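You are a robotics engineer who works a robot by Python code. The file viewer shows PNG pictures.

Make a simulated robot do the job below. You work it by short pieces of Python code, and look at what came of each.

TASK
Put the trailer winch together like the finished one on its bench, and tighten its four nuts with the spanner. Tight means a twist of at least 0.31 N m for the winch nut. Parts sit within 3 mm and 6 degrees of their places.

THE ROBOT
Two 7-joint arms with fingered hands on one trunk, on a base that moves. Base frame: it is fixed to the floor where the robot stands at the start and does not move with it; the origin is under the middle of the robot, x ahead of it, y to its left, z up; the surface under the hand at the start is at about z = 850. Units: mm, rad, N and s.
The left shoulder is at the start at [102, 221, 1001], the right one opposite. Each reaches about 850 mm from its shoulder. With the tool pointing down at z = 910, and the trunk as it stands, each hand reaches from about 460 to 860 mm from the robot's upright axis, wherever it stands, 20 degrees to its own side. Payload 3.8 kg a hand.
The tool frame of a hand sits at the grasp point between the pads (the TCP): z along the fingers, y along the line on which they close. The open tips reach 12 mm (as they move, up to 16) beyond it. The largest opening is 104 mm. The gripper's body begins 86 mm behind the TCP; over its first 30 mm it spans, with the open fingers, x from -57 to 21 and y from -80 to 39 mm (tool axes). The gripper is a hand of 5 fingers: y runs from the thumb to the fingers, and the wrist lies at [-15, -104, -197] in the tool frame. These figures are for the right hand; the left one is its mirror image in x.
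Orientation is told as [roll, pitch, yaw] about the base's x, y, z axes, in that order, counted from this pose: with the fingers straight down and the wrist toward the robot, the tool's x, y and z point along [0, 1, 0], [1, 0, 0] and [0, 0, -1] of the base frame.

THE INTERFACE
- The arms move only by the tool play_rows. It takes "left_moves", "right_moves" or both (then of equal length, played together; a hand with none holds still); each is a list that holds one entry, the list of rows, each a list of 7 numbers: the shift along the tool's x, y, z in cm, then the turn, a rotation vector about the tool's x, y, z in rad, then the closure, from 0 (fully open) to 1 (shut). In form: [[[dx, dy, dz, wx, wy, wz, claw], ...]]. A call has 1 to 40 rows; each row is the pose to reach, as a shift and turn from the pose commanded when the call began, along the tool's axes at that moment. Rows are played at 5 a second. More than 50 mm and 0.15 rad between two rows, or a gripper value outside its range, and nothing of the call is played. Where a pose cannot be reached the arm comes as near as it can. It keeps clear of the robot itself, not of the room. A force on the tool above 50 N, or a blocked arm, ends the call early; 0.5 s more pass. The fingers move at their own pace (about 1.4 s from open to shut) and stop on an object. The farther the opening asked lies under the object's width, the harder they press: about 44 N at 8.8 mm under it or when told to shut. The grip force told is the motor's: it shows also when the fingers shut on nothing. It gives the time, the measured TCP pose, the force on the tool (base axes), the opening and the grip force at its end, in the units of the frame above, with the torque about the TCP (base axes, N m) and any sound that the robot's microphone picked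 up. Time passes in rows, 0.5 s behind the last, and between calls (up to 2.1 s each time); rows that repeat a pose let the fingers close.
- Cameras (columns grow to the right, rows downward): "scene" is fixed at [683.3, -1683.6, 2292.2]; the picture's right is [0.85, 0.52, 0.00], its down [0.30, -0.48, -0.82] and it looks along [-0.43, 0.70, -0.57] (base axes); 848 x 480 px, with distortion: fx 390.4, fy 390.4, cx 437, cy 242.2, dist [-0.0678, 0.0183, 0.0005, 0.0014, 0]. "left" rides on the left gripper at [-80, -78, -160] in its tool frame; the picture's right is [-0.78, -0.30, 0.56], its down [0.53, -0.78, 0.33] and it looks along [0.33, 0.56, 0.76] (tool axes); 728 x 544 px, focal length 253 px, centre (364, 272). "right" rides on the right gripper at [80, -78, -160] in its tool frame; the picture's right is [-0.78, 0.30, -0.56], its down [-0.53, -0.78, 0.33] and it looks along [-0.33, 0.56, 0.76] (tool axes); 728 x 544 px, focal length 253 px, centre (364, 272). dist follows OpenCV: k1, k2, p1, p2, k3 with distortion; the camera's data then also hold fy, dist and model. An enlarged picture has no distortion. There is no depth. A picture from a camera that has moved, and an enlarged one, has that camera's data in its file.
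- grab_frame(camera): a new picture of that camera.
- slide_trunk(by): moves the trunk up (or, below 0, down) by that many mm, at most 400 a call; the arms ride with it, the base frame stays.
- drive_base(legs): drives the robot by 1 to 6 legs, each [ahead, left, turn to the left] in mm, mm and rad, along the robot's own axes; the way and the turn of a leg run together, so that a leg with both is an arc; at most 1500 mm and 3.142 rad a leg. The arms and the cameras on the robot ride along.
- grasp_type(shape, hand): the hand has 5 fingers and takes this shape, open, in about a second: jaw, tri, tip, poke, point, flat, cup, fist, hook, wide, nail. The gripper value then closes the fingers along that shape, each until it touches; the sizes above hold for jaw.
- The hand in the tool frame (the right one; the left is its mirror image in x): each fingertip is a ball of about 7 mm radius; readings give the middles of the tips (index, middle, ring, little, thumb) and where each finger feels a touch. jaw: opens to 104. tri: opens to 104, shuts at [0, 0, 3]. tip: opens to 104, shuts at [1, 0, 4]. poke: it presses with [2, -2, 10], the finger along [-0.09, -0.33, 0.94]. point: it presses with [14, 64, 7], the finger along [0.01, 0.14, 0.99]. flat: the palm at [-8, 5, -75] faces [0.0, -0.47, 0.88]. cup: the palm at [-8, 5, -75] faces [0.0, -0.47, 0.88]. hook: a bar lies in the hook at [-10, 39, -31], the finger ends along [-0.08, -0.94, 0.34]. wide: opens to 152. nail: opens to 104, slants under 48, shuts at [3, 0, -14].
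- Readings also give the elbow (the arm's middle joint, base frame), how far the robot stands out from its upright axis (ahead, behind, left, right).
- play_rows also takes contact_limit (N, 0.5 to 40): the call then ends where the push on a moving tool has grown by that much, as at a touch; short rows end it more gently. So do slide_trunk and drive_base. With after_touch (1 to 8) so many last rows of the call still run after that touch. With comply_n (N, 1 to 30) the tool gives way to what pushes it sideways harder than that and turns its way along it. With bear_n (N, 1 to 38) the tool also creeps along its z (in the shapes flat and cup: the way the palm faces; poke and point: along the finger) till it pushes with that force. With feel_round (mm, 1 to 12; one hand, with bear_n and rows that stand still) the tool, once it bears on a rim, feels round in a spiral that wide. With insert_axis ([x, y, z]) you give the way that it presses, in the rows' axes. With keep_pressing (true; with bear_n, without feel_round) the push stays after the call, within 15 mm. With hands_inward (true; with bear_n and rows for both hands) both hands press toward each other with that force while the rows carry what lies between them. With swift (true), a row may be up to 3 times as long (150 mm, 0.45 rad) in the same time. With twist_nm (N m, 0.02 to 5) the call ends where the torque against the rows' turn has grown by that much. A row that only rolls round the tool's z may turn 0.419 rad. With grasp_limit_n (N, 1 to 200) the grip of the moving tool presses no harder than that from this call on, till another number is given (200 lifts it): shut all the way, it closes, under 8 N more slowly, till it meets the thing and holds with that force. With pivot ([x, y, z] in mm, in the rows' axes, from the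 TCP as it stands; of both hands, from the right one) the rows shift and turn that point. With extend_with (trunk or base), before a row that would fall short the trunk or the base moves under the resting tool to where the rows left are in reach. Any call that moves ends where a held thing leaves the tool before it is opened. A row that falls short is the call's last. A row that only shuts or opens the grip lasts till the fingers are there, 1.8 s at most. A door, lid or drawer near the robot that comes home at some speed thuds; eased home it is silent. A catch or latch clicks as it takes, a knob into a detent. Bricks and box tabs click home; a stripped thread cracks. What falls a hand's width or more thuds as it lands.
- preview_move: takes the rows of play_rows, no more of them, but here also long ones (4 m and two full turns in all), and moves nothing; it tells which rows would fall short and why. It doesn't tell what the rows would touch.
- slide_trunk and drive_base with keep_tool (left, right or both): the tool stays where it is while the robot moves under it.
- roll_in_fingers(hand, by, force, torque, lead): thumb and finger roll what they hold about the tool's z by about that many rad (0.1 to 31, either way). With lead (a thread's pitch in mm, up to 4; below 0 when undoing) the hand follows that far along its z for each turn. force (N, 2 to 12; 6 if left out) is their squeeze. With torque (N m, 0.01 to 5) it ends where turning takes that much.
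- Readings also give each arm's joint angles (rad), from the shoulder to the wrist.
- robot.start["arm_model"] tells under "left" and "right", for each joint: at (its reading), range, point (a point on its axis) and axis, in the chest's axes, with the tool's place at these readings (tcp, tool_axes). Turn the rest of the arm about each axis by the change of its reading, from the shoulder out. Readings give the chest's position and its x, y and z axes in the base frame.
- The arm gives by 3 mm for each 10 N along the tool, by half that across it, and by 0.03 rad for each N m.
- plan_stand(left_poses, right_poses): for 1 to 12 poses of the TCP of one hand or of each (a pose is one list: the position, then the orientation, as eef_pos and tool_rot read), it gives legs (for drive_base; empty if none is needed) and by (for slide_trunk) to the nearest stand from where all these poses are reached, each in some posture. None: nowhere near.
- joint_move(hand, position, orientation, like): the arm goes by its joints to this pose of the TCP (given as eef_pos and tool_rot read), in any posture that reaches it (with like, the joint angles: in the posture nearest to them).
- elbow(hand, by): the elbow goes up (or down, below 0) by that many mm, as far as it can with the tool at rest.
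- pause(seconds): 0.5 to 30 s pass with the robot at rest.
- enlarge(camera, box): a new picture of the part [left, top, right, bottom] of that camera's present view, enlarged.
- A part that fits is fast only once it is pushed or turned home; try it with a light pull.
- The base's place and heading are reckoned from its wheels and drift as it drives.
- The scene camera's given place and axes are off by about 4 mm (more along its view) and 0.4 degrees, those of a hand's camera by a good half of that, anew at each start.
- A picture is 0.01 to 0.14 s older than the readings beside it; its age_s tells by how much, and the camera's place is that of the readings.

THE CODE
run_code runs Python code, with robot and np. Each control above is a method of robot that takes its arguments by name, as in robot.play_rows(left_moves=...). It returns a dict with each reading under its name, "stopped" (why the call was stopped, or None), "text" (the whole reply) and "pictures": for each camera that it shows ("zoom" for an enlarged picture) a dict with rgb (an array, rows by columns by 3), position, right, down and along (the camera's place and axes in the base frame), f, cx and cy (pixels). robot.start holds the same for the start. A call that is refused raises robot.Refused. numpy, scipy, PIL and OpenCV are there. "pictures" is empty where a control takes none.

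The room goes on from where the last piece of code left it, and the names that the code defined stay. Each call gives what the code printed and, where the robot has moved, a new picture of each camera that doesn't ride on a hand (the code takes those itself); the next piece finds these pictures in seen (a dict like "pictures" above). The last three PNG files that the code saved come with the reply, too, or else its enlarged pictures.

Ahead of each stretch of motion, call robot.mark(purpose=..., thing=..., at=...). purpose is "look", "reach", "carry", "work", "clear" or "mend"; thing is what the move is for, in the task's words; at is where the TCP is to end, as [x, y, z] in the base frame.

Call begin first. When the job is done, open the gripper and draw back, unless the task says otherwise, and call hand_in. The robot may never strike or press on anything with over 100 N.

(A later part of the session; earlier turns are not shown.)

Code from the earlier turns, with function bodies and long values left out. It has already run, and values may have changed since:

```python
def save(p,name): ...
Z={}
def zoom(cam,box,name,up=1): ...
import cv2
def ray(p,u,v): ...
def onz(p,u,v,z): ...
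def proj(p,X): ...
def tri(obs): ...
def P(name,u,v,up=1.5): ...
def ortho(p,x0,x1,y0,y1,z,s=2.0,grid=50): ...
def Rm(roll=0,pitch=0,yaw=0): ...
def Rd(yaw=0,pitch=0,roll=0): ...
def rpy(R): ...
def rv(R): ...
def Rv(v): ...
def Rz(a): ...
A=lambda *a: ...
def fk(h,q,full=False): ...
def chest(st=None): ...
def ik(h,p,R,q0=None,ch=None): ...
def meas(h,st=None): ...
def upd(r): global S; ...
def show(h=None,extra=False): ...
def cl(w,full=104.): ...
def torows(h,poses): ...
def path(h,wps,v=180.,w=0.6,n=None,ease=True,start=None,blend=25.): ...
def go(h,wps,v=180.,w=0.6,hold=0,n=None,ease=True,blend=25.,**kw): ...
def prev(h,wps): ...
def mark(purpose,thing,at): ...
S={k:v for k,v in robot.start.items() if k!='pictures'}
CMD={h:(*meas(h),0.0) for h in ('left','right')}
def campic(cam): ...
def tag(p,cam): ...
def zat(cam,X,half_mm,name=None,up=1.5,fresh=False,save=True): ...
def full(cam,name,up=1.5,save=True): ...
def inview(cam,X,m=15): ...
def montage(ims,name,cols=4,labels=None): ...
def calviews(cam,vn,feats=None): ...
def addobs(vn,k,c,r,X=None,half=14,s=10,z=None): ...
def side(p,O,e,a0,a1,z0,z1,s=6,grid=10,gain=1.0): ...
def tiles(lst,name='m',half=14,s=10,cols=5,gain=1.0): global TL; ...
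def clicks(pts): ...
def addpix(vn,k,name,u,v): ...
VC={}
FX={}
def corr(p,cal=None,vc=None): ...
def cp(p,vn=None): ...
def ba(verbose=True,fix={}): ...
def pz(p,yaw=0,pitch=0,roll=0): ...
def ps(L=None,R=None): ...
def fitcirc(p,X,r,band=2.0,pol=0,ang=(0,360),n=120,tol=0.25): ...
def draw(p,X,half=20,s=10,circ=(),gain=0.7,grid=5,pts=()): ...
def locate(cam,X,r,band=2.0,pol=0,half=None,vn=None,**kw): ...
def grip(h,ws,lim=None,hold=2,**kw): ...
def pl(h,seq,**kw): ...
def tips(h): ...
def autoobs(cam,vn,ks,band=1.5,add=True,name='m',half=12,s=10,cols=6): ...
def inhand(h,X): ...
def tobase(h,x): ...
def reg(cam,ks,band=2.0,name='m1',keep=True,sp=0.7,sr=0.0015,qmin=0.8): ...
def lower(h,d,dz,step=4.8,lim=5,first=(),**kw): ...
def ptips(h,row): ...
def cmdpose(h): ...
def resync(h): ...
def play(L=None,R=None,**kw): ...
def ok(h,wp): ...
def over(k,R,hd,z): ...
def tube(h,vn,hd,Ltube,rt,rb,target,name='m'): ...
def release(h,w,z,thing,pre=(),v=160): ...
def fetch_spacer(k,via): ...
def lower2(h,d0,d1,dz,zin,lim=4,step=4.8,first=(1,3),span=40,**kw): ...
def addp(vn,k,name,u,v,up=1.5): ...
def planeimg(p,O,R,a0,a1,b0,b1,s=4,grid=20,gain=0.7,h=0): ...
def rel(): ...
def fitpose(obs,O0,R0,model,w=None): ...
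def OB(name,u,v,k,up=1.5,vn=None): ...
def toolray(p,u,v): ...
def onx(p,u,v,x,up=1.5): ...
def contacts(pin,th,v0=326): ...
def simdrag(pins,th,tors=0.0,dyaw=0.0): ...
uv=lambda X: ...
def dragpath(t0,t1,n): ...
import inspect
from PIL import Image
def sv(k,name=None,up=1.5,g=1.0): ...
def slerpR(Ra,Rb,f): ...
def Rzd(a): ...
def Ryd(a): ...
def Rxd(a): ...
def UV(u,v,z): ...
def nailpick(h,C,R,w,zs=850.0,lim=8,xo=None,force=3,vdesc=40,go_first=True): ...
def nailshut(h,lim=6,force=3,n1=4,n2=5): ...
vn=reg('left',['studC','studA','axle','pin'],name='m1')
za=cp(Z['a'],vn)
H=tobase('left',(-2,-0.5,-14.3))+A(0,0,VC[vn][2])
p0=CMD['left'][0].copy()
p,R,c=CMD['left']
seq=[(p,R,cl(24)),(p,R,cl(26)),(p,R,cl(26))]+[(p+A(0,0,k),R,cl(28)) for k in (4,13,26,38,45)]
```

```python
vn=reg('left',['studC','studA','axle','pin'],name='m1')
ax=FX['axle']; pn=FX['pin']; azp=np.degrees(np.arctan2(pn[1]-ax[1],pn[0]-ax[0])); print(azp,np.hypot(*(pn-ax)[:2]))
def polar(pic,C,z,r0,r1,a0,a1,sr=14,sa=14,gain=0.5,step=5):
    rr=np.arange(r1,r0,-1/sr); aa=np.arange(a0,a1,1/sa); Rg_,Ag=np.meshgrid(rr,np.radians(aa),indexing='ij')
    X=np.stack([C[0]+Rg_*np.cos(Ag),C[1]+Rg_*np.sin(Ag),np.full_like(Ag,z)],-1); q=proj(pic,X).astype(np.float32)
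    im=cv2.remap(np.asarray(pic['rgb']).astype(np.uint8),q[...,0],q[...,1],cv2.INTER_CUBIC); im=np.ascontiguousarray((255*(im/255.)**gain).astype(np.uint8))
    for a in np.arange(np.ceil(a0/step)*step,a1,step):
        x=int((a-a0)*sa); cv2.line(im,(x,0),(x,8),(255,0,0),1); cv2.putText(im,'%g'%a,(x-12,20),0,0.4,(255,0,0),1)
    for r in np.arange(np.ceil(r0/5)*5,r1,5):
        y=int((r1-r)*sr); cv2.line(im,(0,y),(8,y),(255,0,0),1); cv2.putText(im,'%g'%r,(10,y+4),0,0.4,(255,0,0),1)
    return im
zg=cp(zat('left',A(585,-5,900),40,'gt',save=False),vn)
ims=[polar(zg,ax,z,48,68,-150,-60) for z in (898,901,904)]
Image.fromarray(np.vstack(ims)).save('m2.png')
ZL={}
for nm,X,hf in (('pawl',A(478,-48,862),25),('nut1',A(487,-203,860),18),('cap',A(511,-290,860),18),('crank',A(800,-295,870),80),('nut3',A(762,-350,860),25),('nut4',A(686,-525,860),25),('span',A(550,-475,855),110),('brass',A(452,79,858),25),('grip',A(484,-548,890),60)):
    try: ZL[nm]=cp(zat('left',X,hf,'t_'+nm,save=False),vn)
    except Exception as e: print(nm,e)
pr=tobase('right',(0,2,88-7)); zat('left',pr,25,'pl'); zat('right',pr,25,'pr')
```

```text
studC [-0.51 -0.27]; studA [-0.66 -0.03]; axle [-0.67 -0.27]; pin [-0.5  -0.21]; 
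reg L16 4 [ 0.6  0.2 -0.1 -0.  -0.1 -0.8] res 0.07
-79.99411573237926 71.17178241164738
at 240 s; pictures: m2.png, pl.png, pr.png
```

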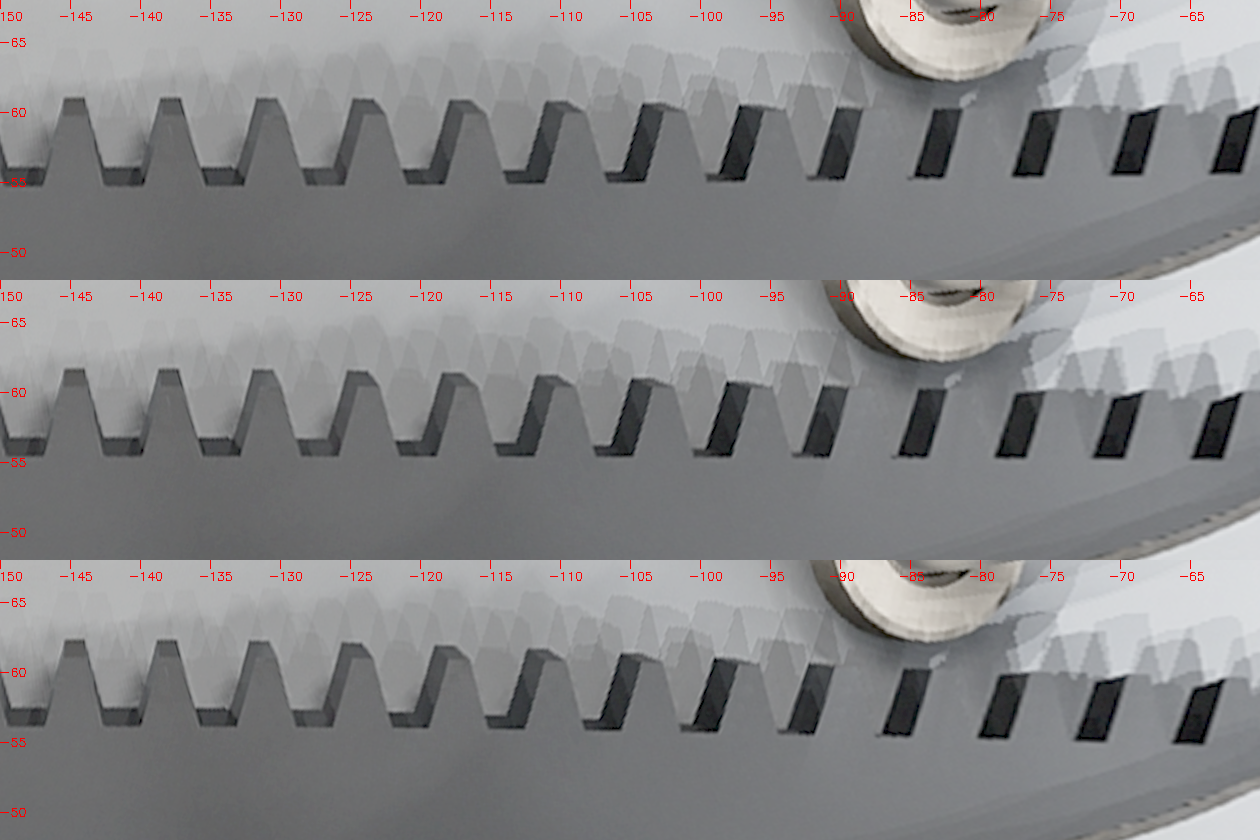

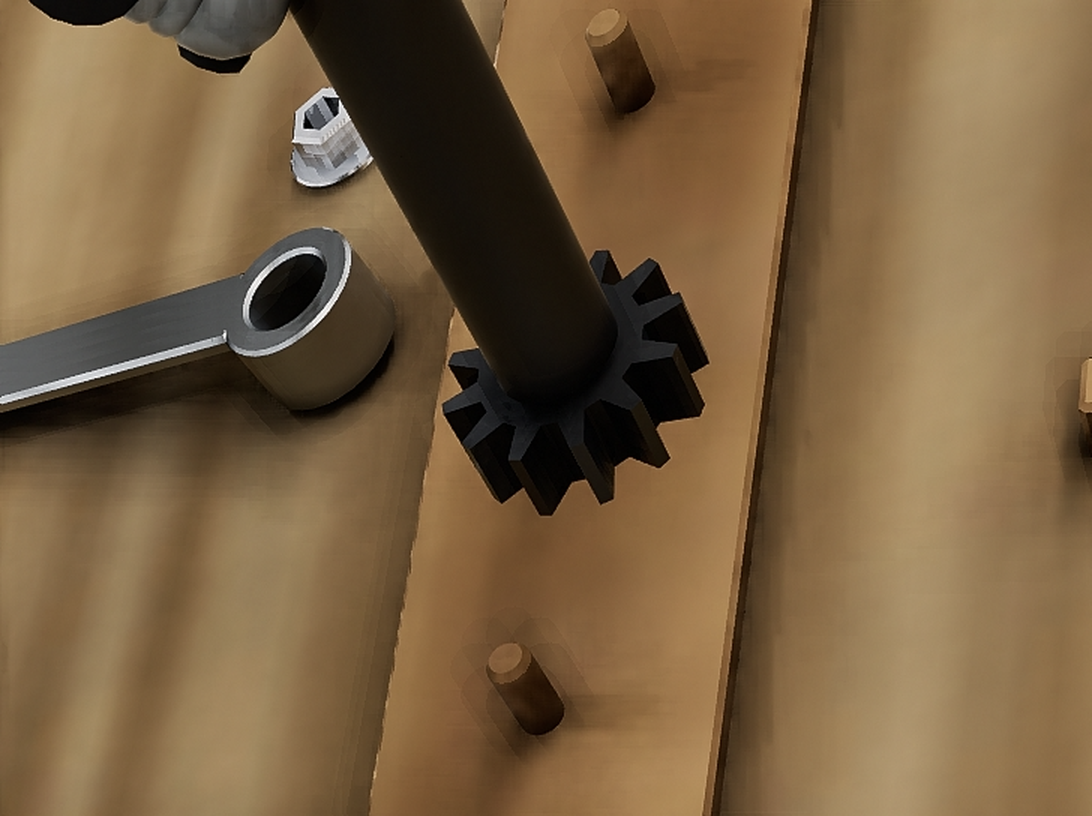

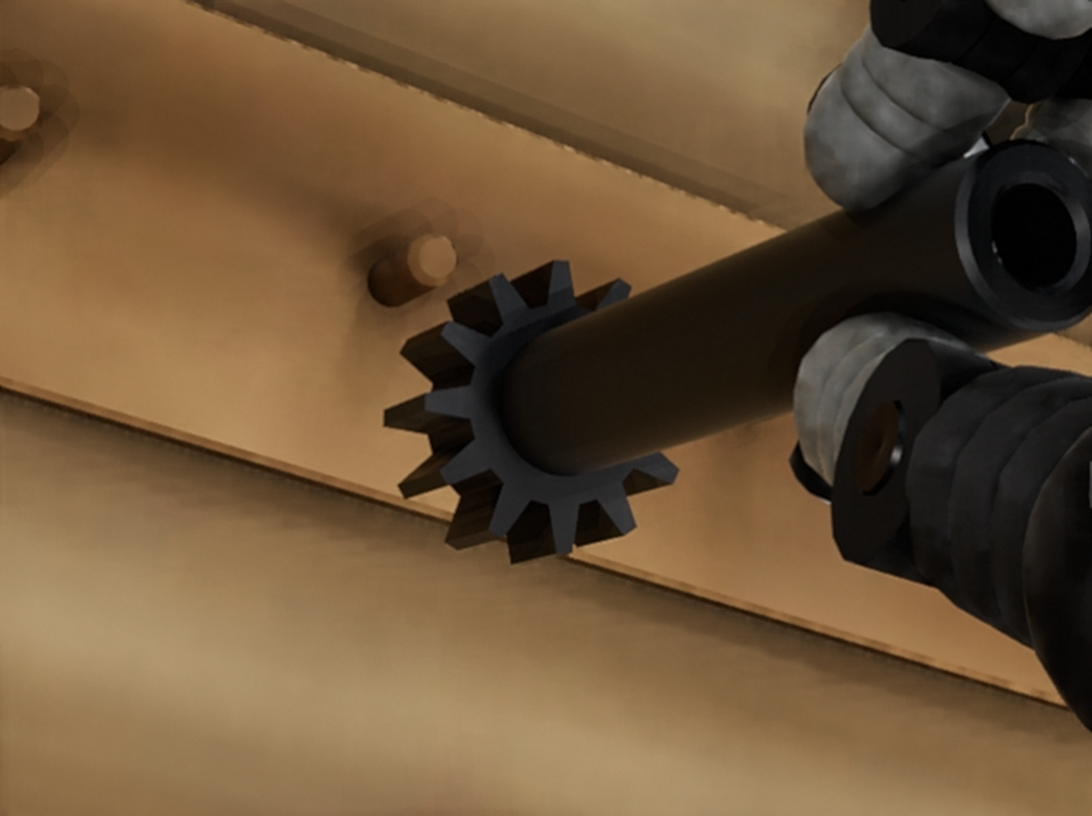

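```python
from scipy.optimize import least_squares
tr=[(622,281),(561,262),(497,276),(447,327),(427,402),(445,477),(497,534),(564,552),(629,531),(676,473)]
tl=[(602,251),(652,260),(678,297),(675,350),(638,403),(515,460),(465,443),(445,408),(451,360)]
pr_=cp(Z['pr']); pl2=cp(Z['pl'],vn)
def ring(pic,pts,z):
    X=np.array([onz(pic,(u+.5)/1.5-.5,(v+.5)/1.5-.5,z) for u,v in pts])[:,:2]
    r=least_squares(lambda c:np.linalg.norm(X-c[:2],axis=1)-c[2],[*X.mean(0),15]); c=r.x
    a=np.degrees(np.arctan2(X[:,1]-c[1],X[:,0]-c[0])); return c,a,np.abs(r.fun).max()
for z in (944,947,950):
    for pic,pts in ((pr_,tr),(pl2,tl)):
        c,a,e=ring(pic,pts,z); print(z,c.round(2),round(e,2),np.sort(a%360).round(0))
print(meas('right')[0])
```

```text
944 [ 640.66 -219.2    15.96] 0.12 [ 27.  56.  86. 116. 146. 177. 206. 236. 267. 358.]
944 [ 641.42 -221.99   15.92] 0.16 [ 27.  54.  86. 148. 177. 208. 237. 266. 358.]
947 [ 639.66 -218.19   15.76] 0.12 [ 27.  56.  86. 116. 146. 177. 206. 236. 267. 358.]
947 [ 639.62 -219.59   15.72] 0.16 [ 27.  54.  86. 148. 177. 208. 237. 266. 358.]
950 [ 638.66 -217.18   15.56] 0.12 [ 27.  56.  86. 116. 146. 177. 206. 236. 267. 358.]
950 [ 637.81 -217.18   15.52] 0.15 [ 27.  54.  86. 148. 177. 208. 237. 266. 358.]
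[ 641.1 -218.5 1020.7]
at 240 s; pictures: none, as the robot has not moved
```

```python
print(uv(FX['axle']))
for roll in (30,40,45):
    L=[pz(UV(416,365,862),10,0,-roll),pz(UV(416,365,1030),10,0,-roll),pz(UV(595,21,1030),10,0,-roll),pz(UV(595,21,955),10,0,-roll)]
    Rr=[pz(UV(412,143,862),10,0,roll),pz(UV(412,143,1030),10,0,roll),pz(UV(591,-201,1030),10,0,roll),pz(UV(591,-201,955),10,0,roll)]
    print(roll,ps(L,Rr))
    Rl_=Rd(10,0,-roll); Rr_=Rd(10,0,roll)
    print(' L',prev('left',[(UV(416,365,1000),Rl_,0.3),(UV(416,365,862),Rl_,0.3),(UV(416,365,1030),Rl_,0.3),(UV(595,21,1030),Rl_,0.3),(UV(595,21,955),Rl_,0.3)])[:400])
    print(' R',prev('right',[(UV(591,-201,1060),Rr_,1),(UV(412,143,1030),Rr_,1),(UV(412,143,862),Rr_,1),(UV(412,143,1030),Rr_,1),(UV(591,-201,1030),Rr_,1),(UV(591,-201,955),Rr_,1)])[:400])
Rq=Rd(8.5,-2,0)
print(prev('right',[(A(632,-170,1108),Rq,1),(A(610,-31,1108),Rq,1),(A(610,-31,977),Rq,1)]))
```

```text
[595.306 -65.168]
30 legs: []
by: 0.0
 L every row is in reach
left fingertips at the last pose, as now bent (base frame): [[602.0, 132.0, 967.0], [573.0, 154.0, 991.0], [567.0, 171.0, 990.0], [564.0, 184.0, 991.0], [560.0, 126.0, 969.0]]
 R every row is in reach
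right fingertips at the last pose, as now bent (base frame): [[624.0, -84.0, 956.0], [628.0, -99.0, 948.0], [622.0, -150.0, 999.0], [622.0, -162.0, 997.0], [604.0, -96.0, 952.0]]
40 legs: []
by: 0.0
 L every row is in reach
left fingertips at the last pose, as now bent (base frame): [[602.0, 135.0, 966.0], [572.0, 160.0, 985.0], [566.0, 177.0, 981.0], [563.0, 189.0, 979.0], [559.0, 128.0, 968.0]]
 R every row is in reach
right fingertips at the last pose, as now bent (base frame): [[624.0, -84.0, 957.0], [628.0, -98.0, 947.0], [623.0, -156.0, 989.0], [623.0, -168.0, 984.0], [604.0, -95.0, 952.0]]
45 legs: []
by: -100.0
 L every row is in reach
left fingertips at the last pose, as now bent (base frame): [[602.0, 135.0, 966.0], [572.0, 162.0, 982.0], [566.0, 179.0, 976.0], [562.0, 191.0, 974.0], [559.0, 129.0, 967.0]]
 R every row is in reach
right fingertips at the last pose, as now bent (base frame): [[624.0, -84.0, 958.0], [628.0, -97.0, 946.0], [624.0, -159.0, 984.0], [624.0, -171.0, 978.0], [604.0, -95.0, 952.0]]
every row is in reach
right fingertips at the last pose, as now bent (base frame): [[618.0, -20.0, 973.0], [621.0, -38.0, 974.0], [606.0, -57.0, 1042.0], [606.0, -69.0, 1046.0], [597.0, -33.0, 973.0]]
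at 240 s; pictures: scene
```

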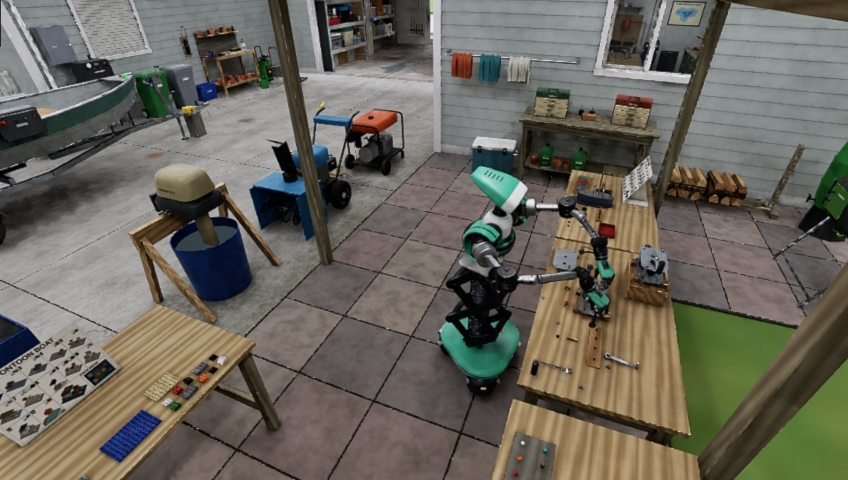

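```python
RL=Rd(10,0,-40); RR=Rd(10,0,40)
wl=[(A(540,170,1025),Rd(-25,0,-10),cl(50)),(UV(416,390,935),RL,cl(76))]
Rq=Rd(8.5,-2.3,0)
tg=over('pin',Rq,(0.8,1.5),1108)-A(0.4,0,0)
wr=[(A(634,-185,1104),Rd(3,-1,0),1.0),(tg,Rq,1.0)]
mark('carry','pinion',tg-A(0,0,130))
if ok('left',wl) and ok('right',wr):
    n=20
    Ls=path('left',wl,n=n); Rs=path('right',wr,n=n-2)
    Rs=[CMD['right']]*2+list(Rs)
    Ls=list(Ls)+[Ls[-1]]; Rs=Rs+[Rs[-1]]
    print([np.linalg.norm(a[0]-b[0]).round(0) for a,b in zip(Ls,Rs)])
    play(L=Ls,R=Rs); show(); tips('left')
full('left','l'); full('right','r')
```

```text
[np.float64(197.0), np.float64(215.0), np.float64(244.0), np.float64(275.0), np.float64(304.0), np.float64(333.0), np.float64(360.0), np.float64(387.0), np.float64(411.0), np.float64(431.0), np.float64(446.0), np.float64(461.0), np.float64(476.0), np.float64(491.0), np.float64(507.0), np.float64(523.0), np.float64(544.0), np.float64(565.0), np.float64(578.0), np.float64(582.0), np.float64(582.0)]
left pos [342.5, 457.2, 936.2] rpy [-40.    0.1  10.2] F [0.4, -0.1, -0.5] T [0.02, 0.0, 0.0] w 77.2 gf 0.0 q [1.888, 2.175, -1.948, 1.923, 2.194, -0.838, -0.175]
right pos [606.6, -32.4, 1108.0] rpy [ 0.1 -2.3  8.6] F [0.3, 0.4, -0.9] T [0.0, -0.03, 0.01] w 9.3 gf 10.7 q [1.943, 0.469, -1.545, 1.484, -1.885, 1.293, -2.224]
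   | right_touch: [[5.8, 6.8, 4.2], [-5.9, 6.9, 2.8], -, -, [0.4, -6.3, 2.9]]
   | left joints allow a turn about the tool's z of: [1.222, -3.142]
   | right joints allow a turn about the tool's z of: [1.571, -0.524]
left tips [[0.1, 44.1, 3.3], [8.9, -3.7, -47.8], [24.8, -7.2, -55.1], [36.0, -8.2, -62.1], [0.3, -45.9, 2.8]]
at 245 s; pictures: scene, l.png, r.png
```

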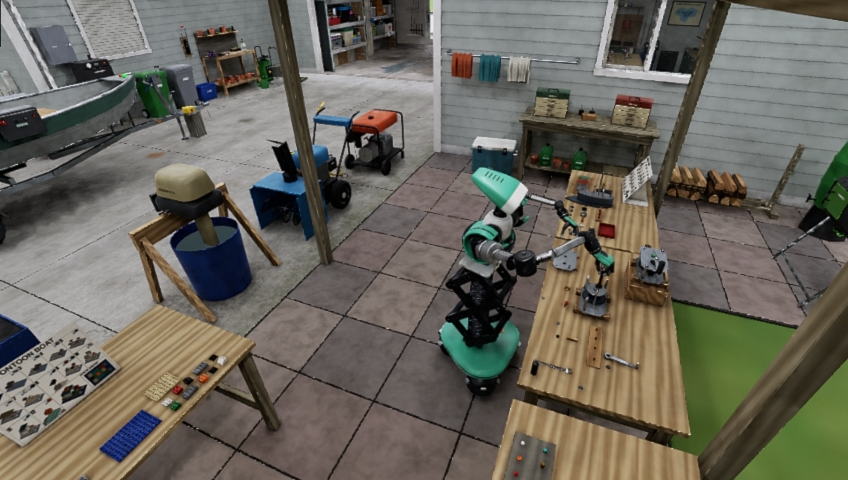

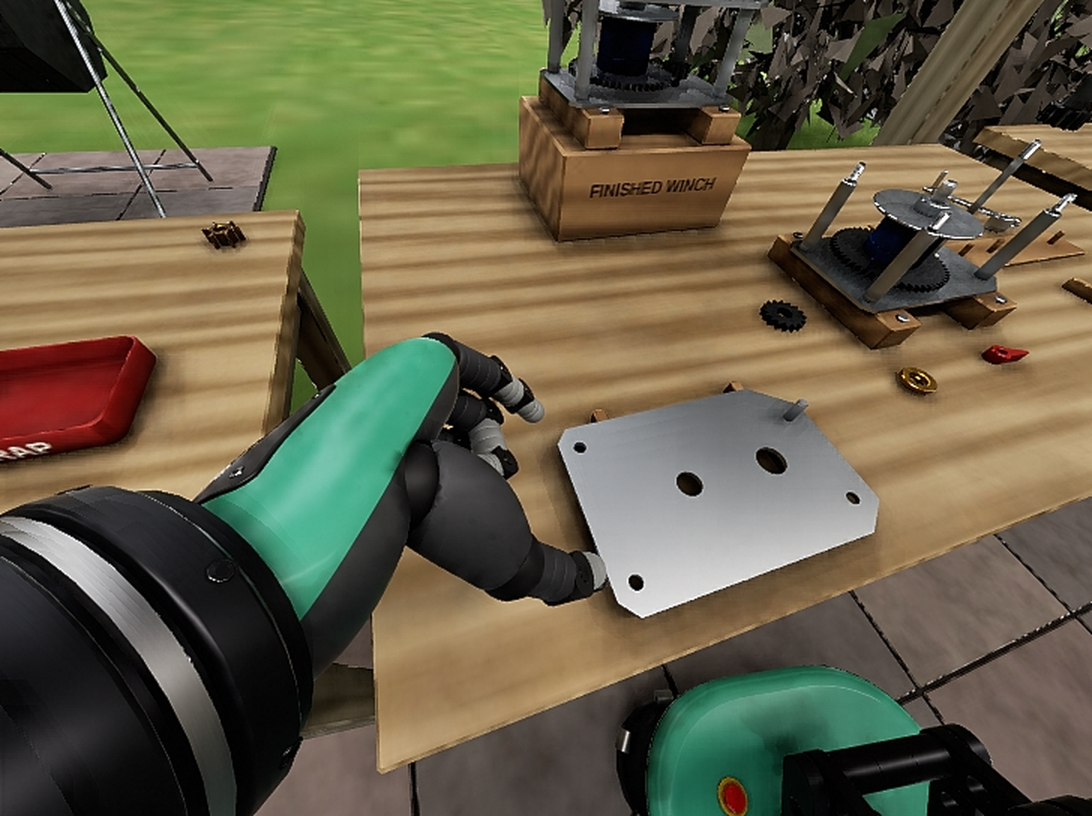

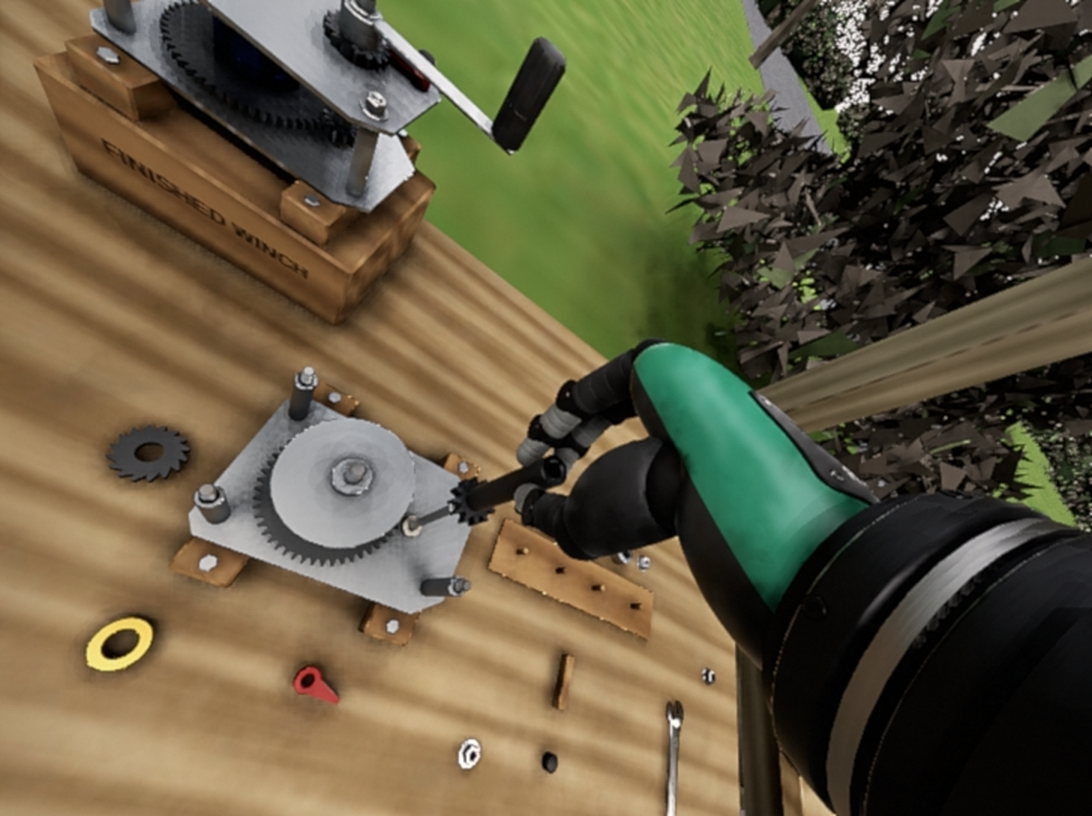

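```python
vn=reg('right',['studC','studA','studB','axle'],name='m1')
H=tobase('right',(0.8,1.5,-15.5))+A(0,0,2.5+VC[vn][2])
za=cp(zat('right',H,14,'a'),vn)
for dz in (-2,0,2):
    C,rr,q=fitcirc(za,H+A(0,0,dz),7.2,1.5); print(dz,C.round(2),round(rr,2),round(q,2))
B=tobase('right',(0,2,88-7)); zb=cp(zat('right',B,25,'pr2'),vn)
zat('scene',A(608,-31,1050),50,'b')
```

```text
studA [-0.83  0.08]; studB [-1.06 -0.09]; axle [-0.95 -0.19]; 
reg R17 3 [ 0.9  0.1 -0.3 -0.1 -0.5 -0.5] res 0.10
-2 [ 606.99  -32.65 1123.79] 7.38 0.8
0 [ 605.63  -31.74 1125.79] 7.29 0.83
2 [ 606.66  -30.64 1127.79] 7.02 0.53
at 245 s; pictures: a.png, pr2.png, b.png
```

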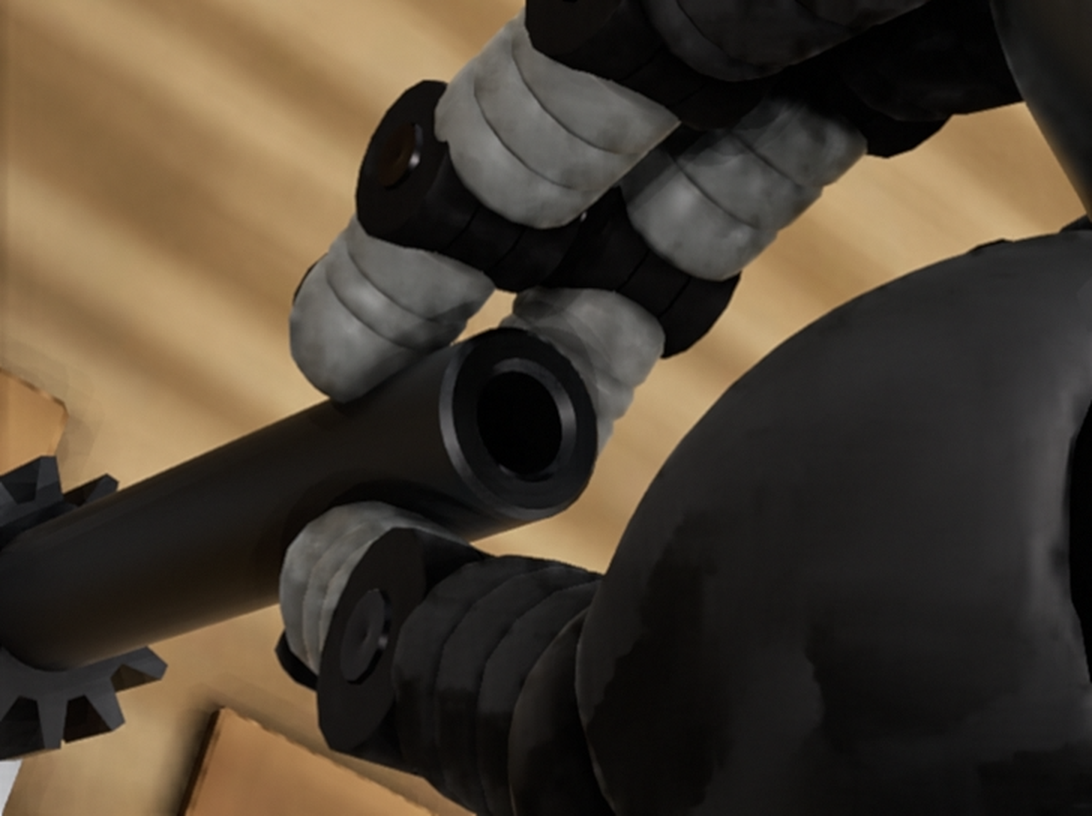

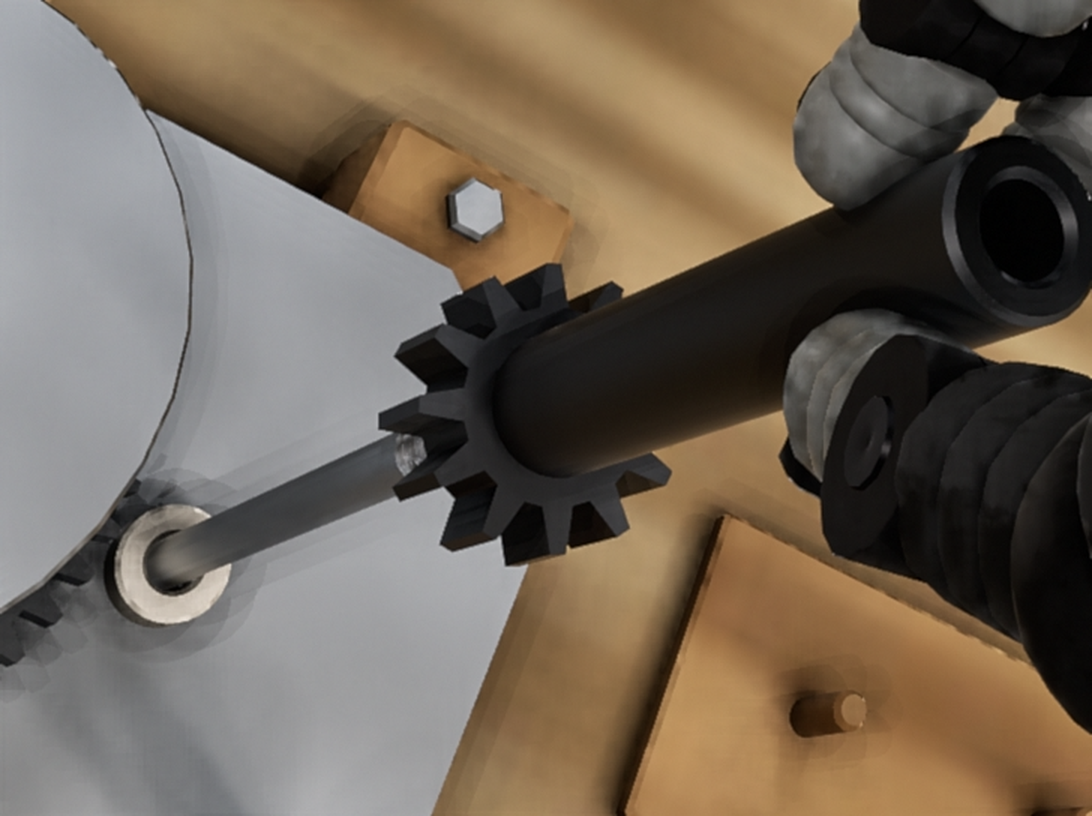

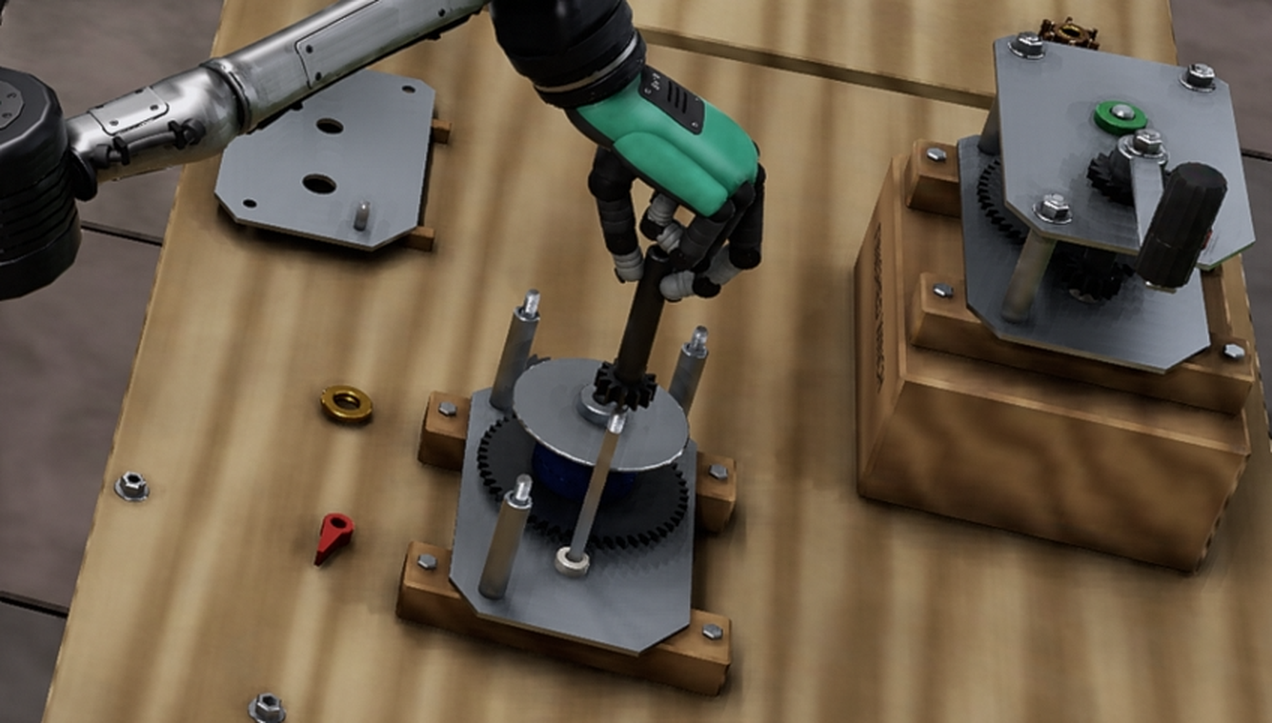

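```python
tr=[(614,284),(553,265),(490,278),(441,329),(421,404),(439,479),(490,536),(557,554),(623,533),(668,476)]
tb=[(398,352),(379,421),(398,492),(447,548),(513,565)]
for z in (1034,1036,1038):
    c,a,e=ring(zb,tr,z); print(z,c.round(2),round(e,2),np.sort(a%360).round(0))
for z in (1020,1022,1024):
    c,a,e=ring(zb,tb,z); print(z,c.round(2),round(e,2),np.sort(a%360).round(0))
for z in (1123,1125,1127): print(onz(za,522.5/1.5-.5,420.5/1.5-.5,z).round(2))
print(FX['pin'])
sb=cp(Z['b'])
im=side(sb,A(609.9,-30.9,0),A(1,0,0),-40,40,985,1135,s=6,gain=0.6); Image.fromarray(im).save('m2.png')
```

```text
1034 [608.49 -31.55  15.89] 0.19 [  6.  34.  63.  93. 125. 154. 185. 214. 244. 275.]
1036 [607.65 -30.98  15.75] 0.19 [  6.  34.  63.  93. 125. 154. 185. 214. 244. 275.]
1038 [606.8  -30.42  15.62] 0.19 [  6.  34.  63.  93. 125. 154. 185. 214. 244. 275.]
1020 [609.55 -32.06  15.97] 0.14 [ 95. 124. 154. 184. 214.]
1022 [608.75 -31.52  15.84] 0.14 [ 95. 124. 154. 184. 214.]
1024 [607.94 -30.98  15.72] 0.14 [ 95. 124. 154. 184. 214.]
[ 607.31  -32.62 1123.  ]
[ 605.97  -31.7  1125.  ]
[ 604.63  -30.77 1127.  ]
[ 609.944  -30.893 1008.839]
at 245 s; pictures: m2.png
```

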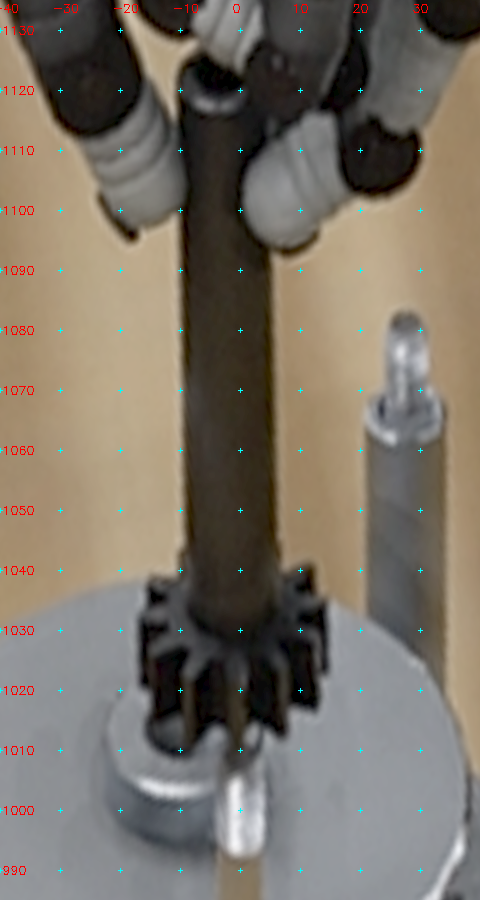

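```python
p,R,c=CMD['right']
Bc=p+A(2,0.7,-88)
dR=Rzd(0.7)@Ryd(1.0)@Rxd(-0.3)
R1=dR@R; p1=Bc+dR@(p-Bc)+A(1.05,0.7,0)
print((p1-p).round(2))
ks=[2,5]+list(np.arange(9.5,130,4.8))+[131.5]
seq=[(p+(p1-p)*(0.6 if i==0 else 1)-A(0,0,k),slerpR(R,R1,0.6 if i==0 else 1),1.0) for i,k in enumerate(ks)]
if ok('right',[seq[-1]]):
    pl('right',seq,contact_limit=4); show('right'); print((CMD['right'][0]-p1).round(1))
zat('right',A(609.9,-30.9,903),25,'a'); zat('scene',A(608,-31,930),50,'b')
```

```text
[2.59 1.16 0.02]
STOPPED: stopped in row 29 (right hand): the force on the tool changed by as much as was asked; the commanded pose now lies on the row's line, as far along as the tool got
right pos [610.4, -29.8, 980.6] rpy [-0.2 -1.6  9.5] F [0.1, -0.2, -0.9] T [-0.02, 0.01, -0.02] w 9.3 gf 10.9 q [1.761, 0.485, -1.658, 1.538, -2.068, 1.124, -2.115]
   | right_touch: [[6.2, 6.5, 3.3], [-4.9, 6.6, 2.8], -, -, [0.4, -7.0, 2.7]]
   | right joints allow a turn about the tool's z of: [1.745, -0.524]
   | stopped in row 29 (right hand): the force on the tool changed by as much as was asked; the commanded pose now lies on the row's line, as far along as the tool got
[  -1.2    0.3 -127.6]
at 251 s; pictures: scene, a.png, b.png
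```

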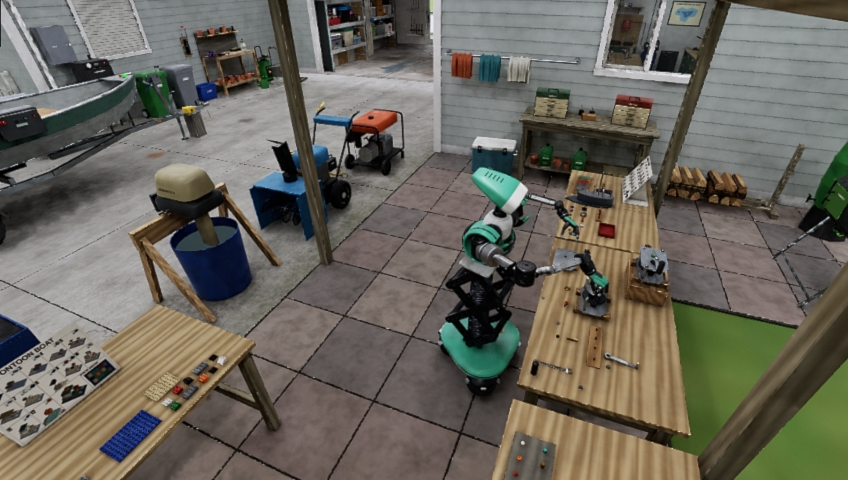

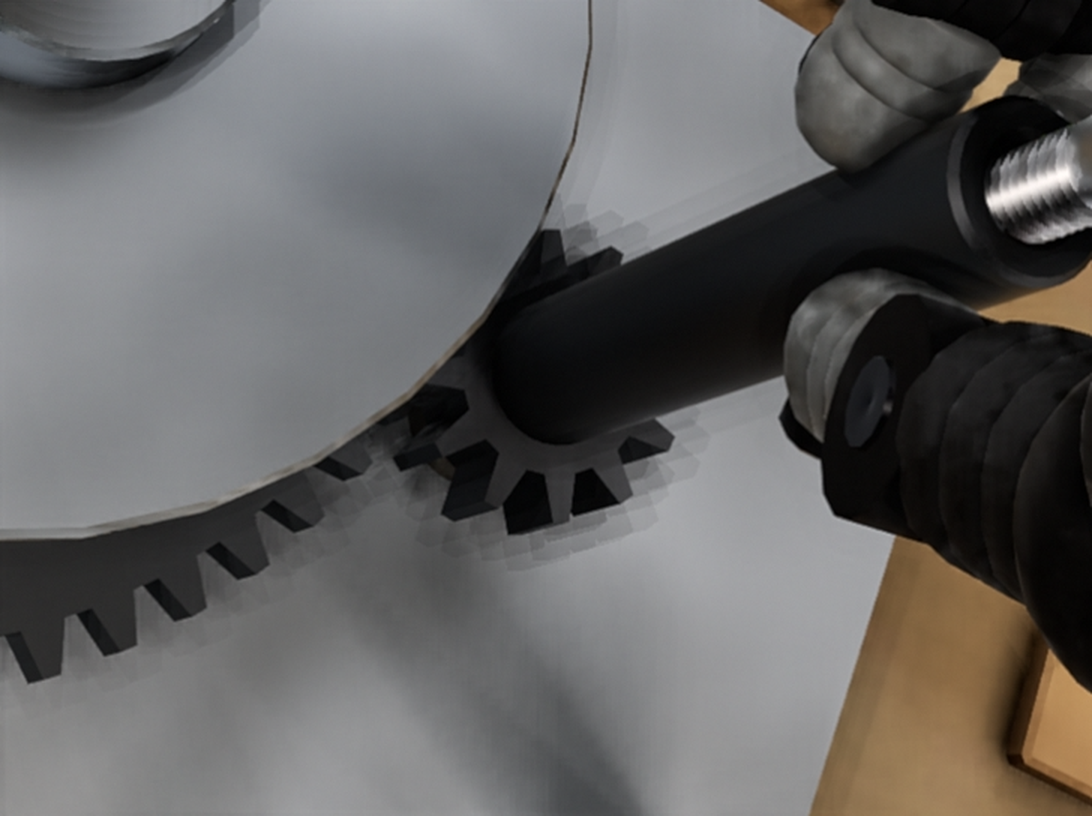

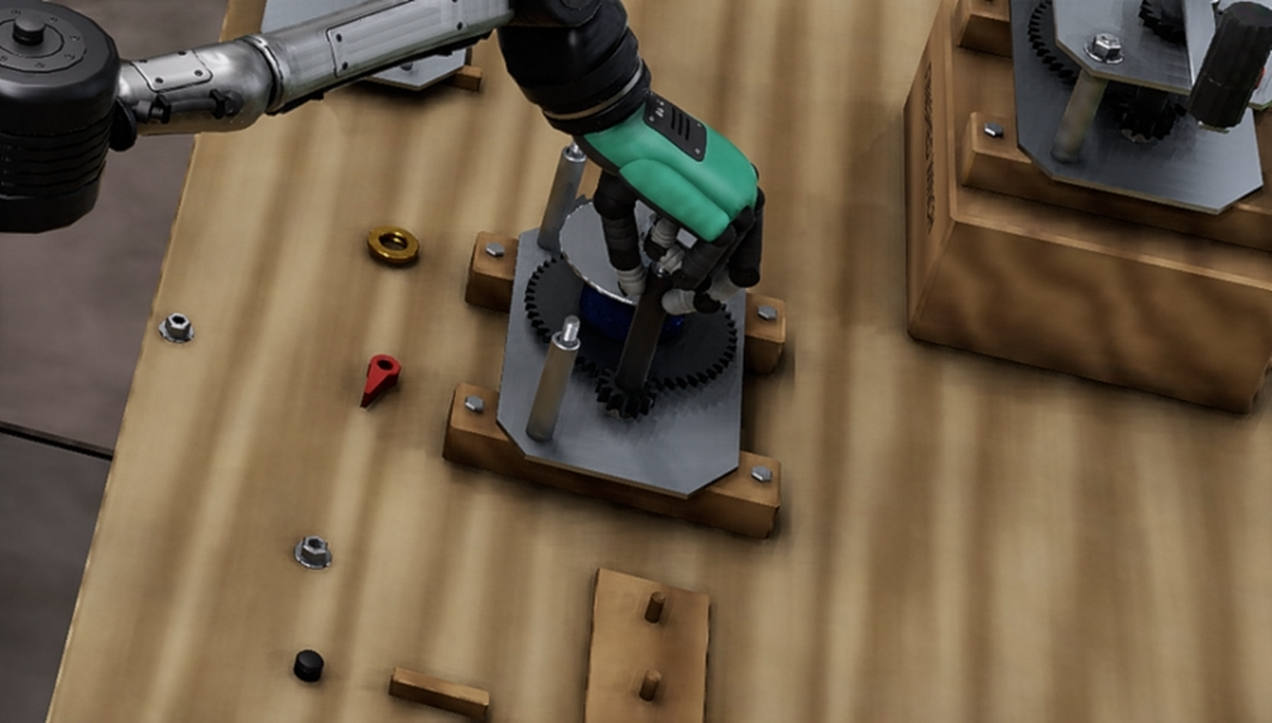

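```python
p,R,c=CMD['right']
mark('clear','pinion',p+A(0,0,50))
seq=[(p,R,cl(24)),(p,R,cl(30)),(p,R,cl(30))]+[(p+A(0,0,k),R,cl(34)) for k in (5,16,32,46)]
pl('right',seq); show('right')
vn=reg('right',['studC','studA','studB','axle','pin'],name='m1')
za=cp(zat('right',A(609.9,-30.9,996),16,'a'),vn)
for z in (993,995,997): C,rr,q=fitcirc(za,A(609.9,-30.9,z),7.2,1.5); print(z,(C-FX['pin']).round(2),round(rr,2),round(q,2))
wr=[(A(520,20,1035),Rd(10,0,15),cl(55)),(A(430,130,1000),Rd(10,0,33),cl(70)),(UV(412,120,935),RR,cl(76))]
mark('reach','cover plate',UV(412,143,862))
if ok('right',wr):
    go('right',wr,v=200)
    upd(robot.grasp_type(shape='nail',hand='right')); CMD['right']=(CMD['right'][0],CMD['right'][1],0.0)
show()
full('right','r'); zat('scene',A(420,300,900),200,'b')
```

```text
right pos [608.2, -30.0, 1026.8] rpy [-0.2 -1.6  9.5] F [0.4, -0.1, 0.4] T [-0.01, -0.01, 0.01] w 33.9 gf 0.1 q [1.824, 0.485, -1.611, 1.529, -1.995, 1.187, -2.164]
   | right joints allow a turn about the tool's z of: [1.745, -0.524]
studA [-0.11  0.14]; studB [-0.08  0.16]; axle [-0.23  0.14]; 
reg R18 3 [ 0.1 -0.1  0.1 -0.1 -0.   0.2] res 0.05
993 [  1.84  -0.94 -15.84] 8.01 0.74
995 [  0.94  -0.24 -13.84] 8.02 0.84
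997 [ -0.06   0.45 -11.84] 7.93 0.85
left pos [342.4, 457.2, 936.2] rpy [-40.    0.   10.1] F [-0.3, 0.0, 0.6] T [0.01, -0.01, 0.01] w 77.2 gf 0.0 q [1.888, 2.173, -1.948, 1.923, 2.194, -0.838, -0.175]
right pos [384.8, 190.3, 935.9] rpy [40.  -0.1 10. ] F [-0.5, 0.3, -0.7] T [-0.03, -0.01, 0.02] w 91.9 gf 0.1 q [1.386, 0.349, -1.609, 2.026, -2.637, 0.988, -1.155]
at 260 s; pictures: scene, a.png, r.png, b.png
```

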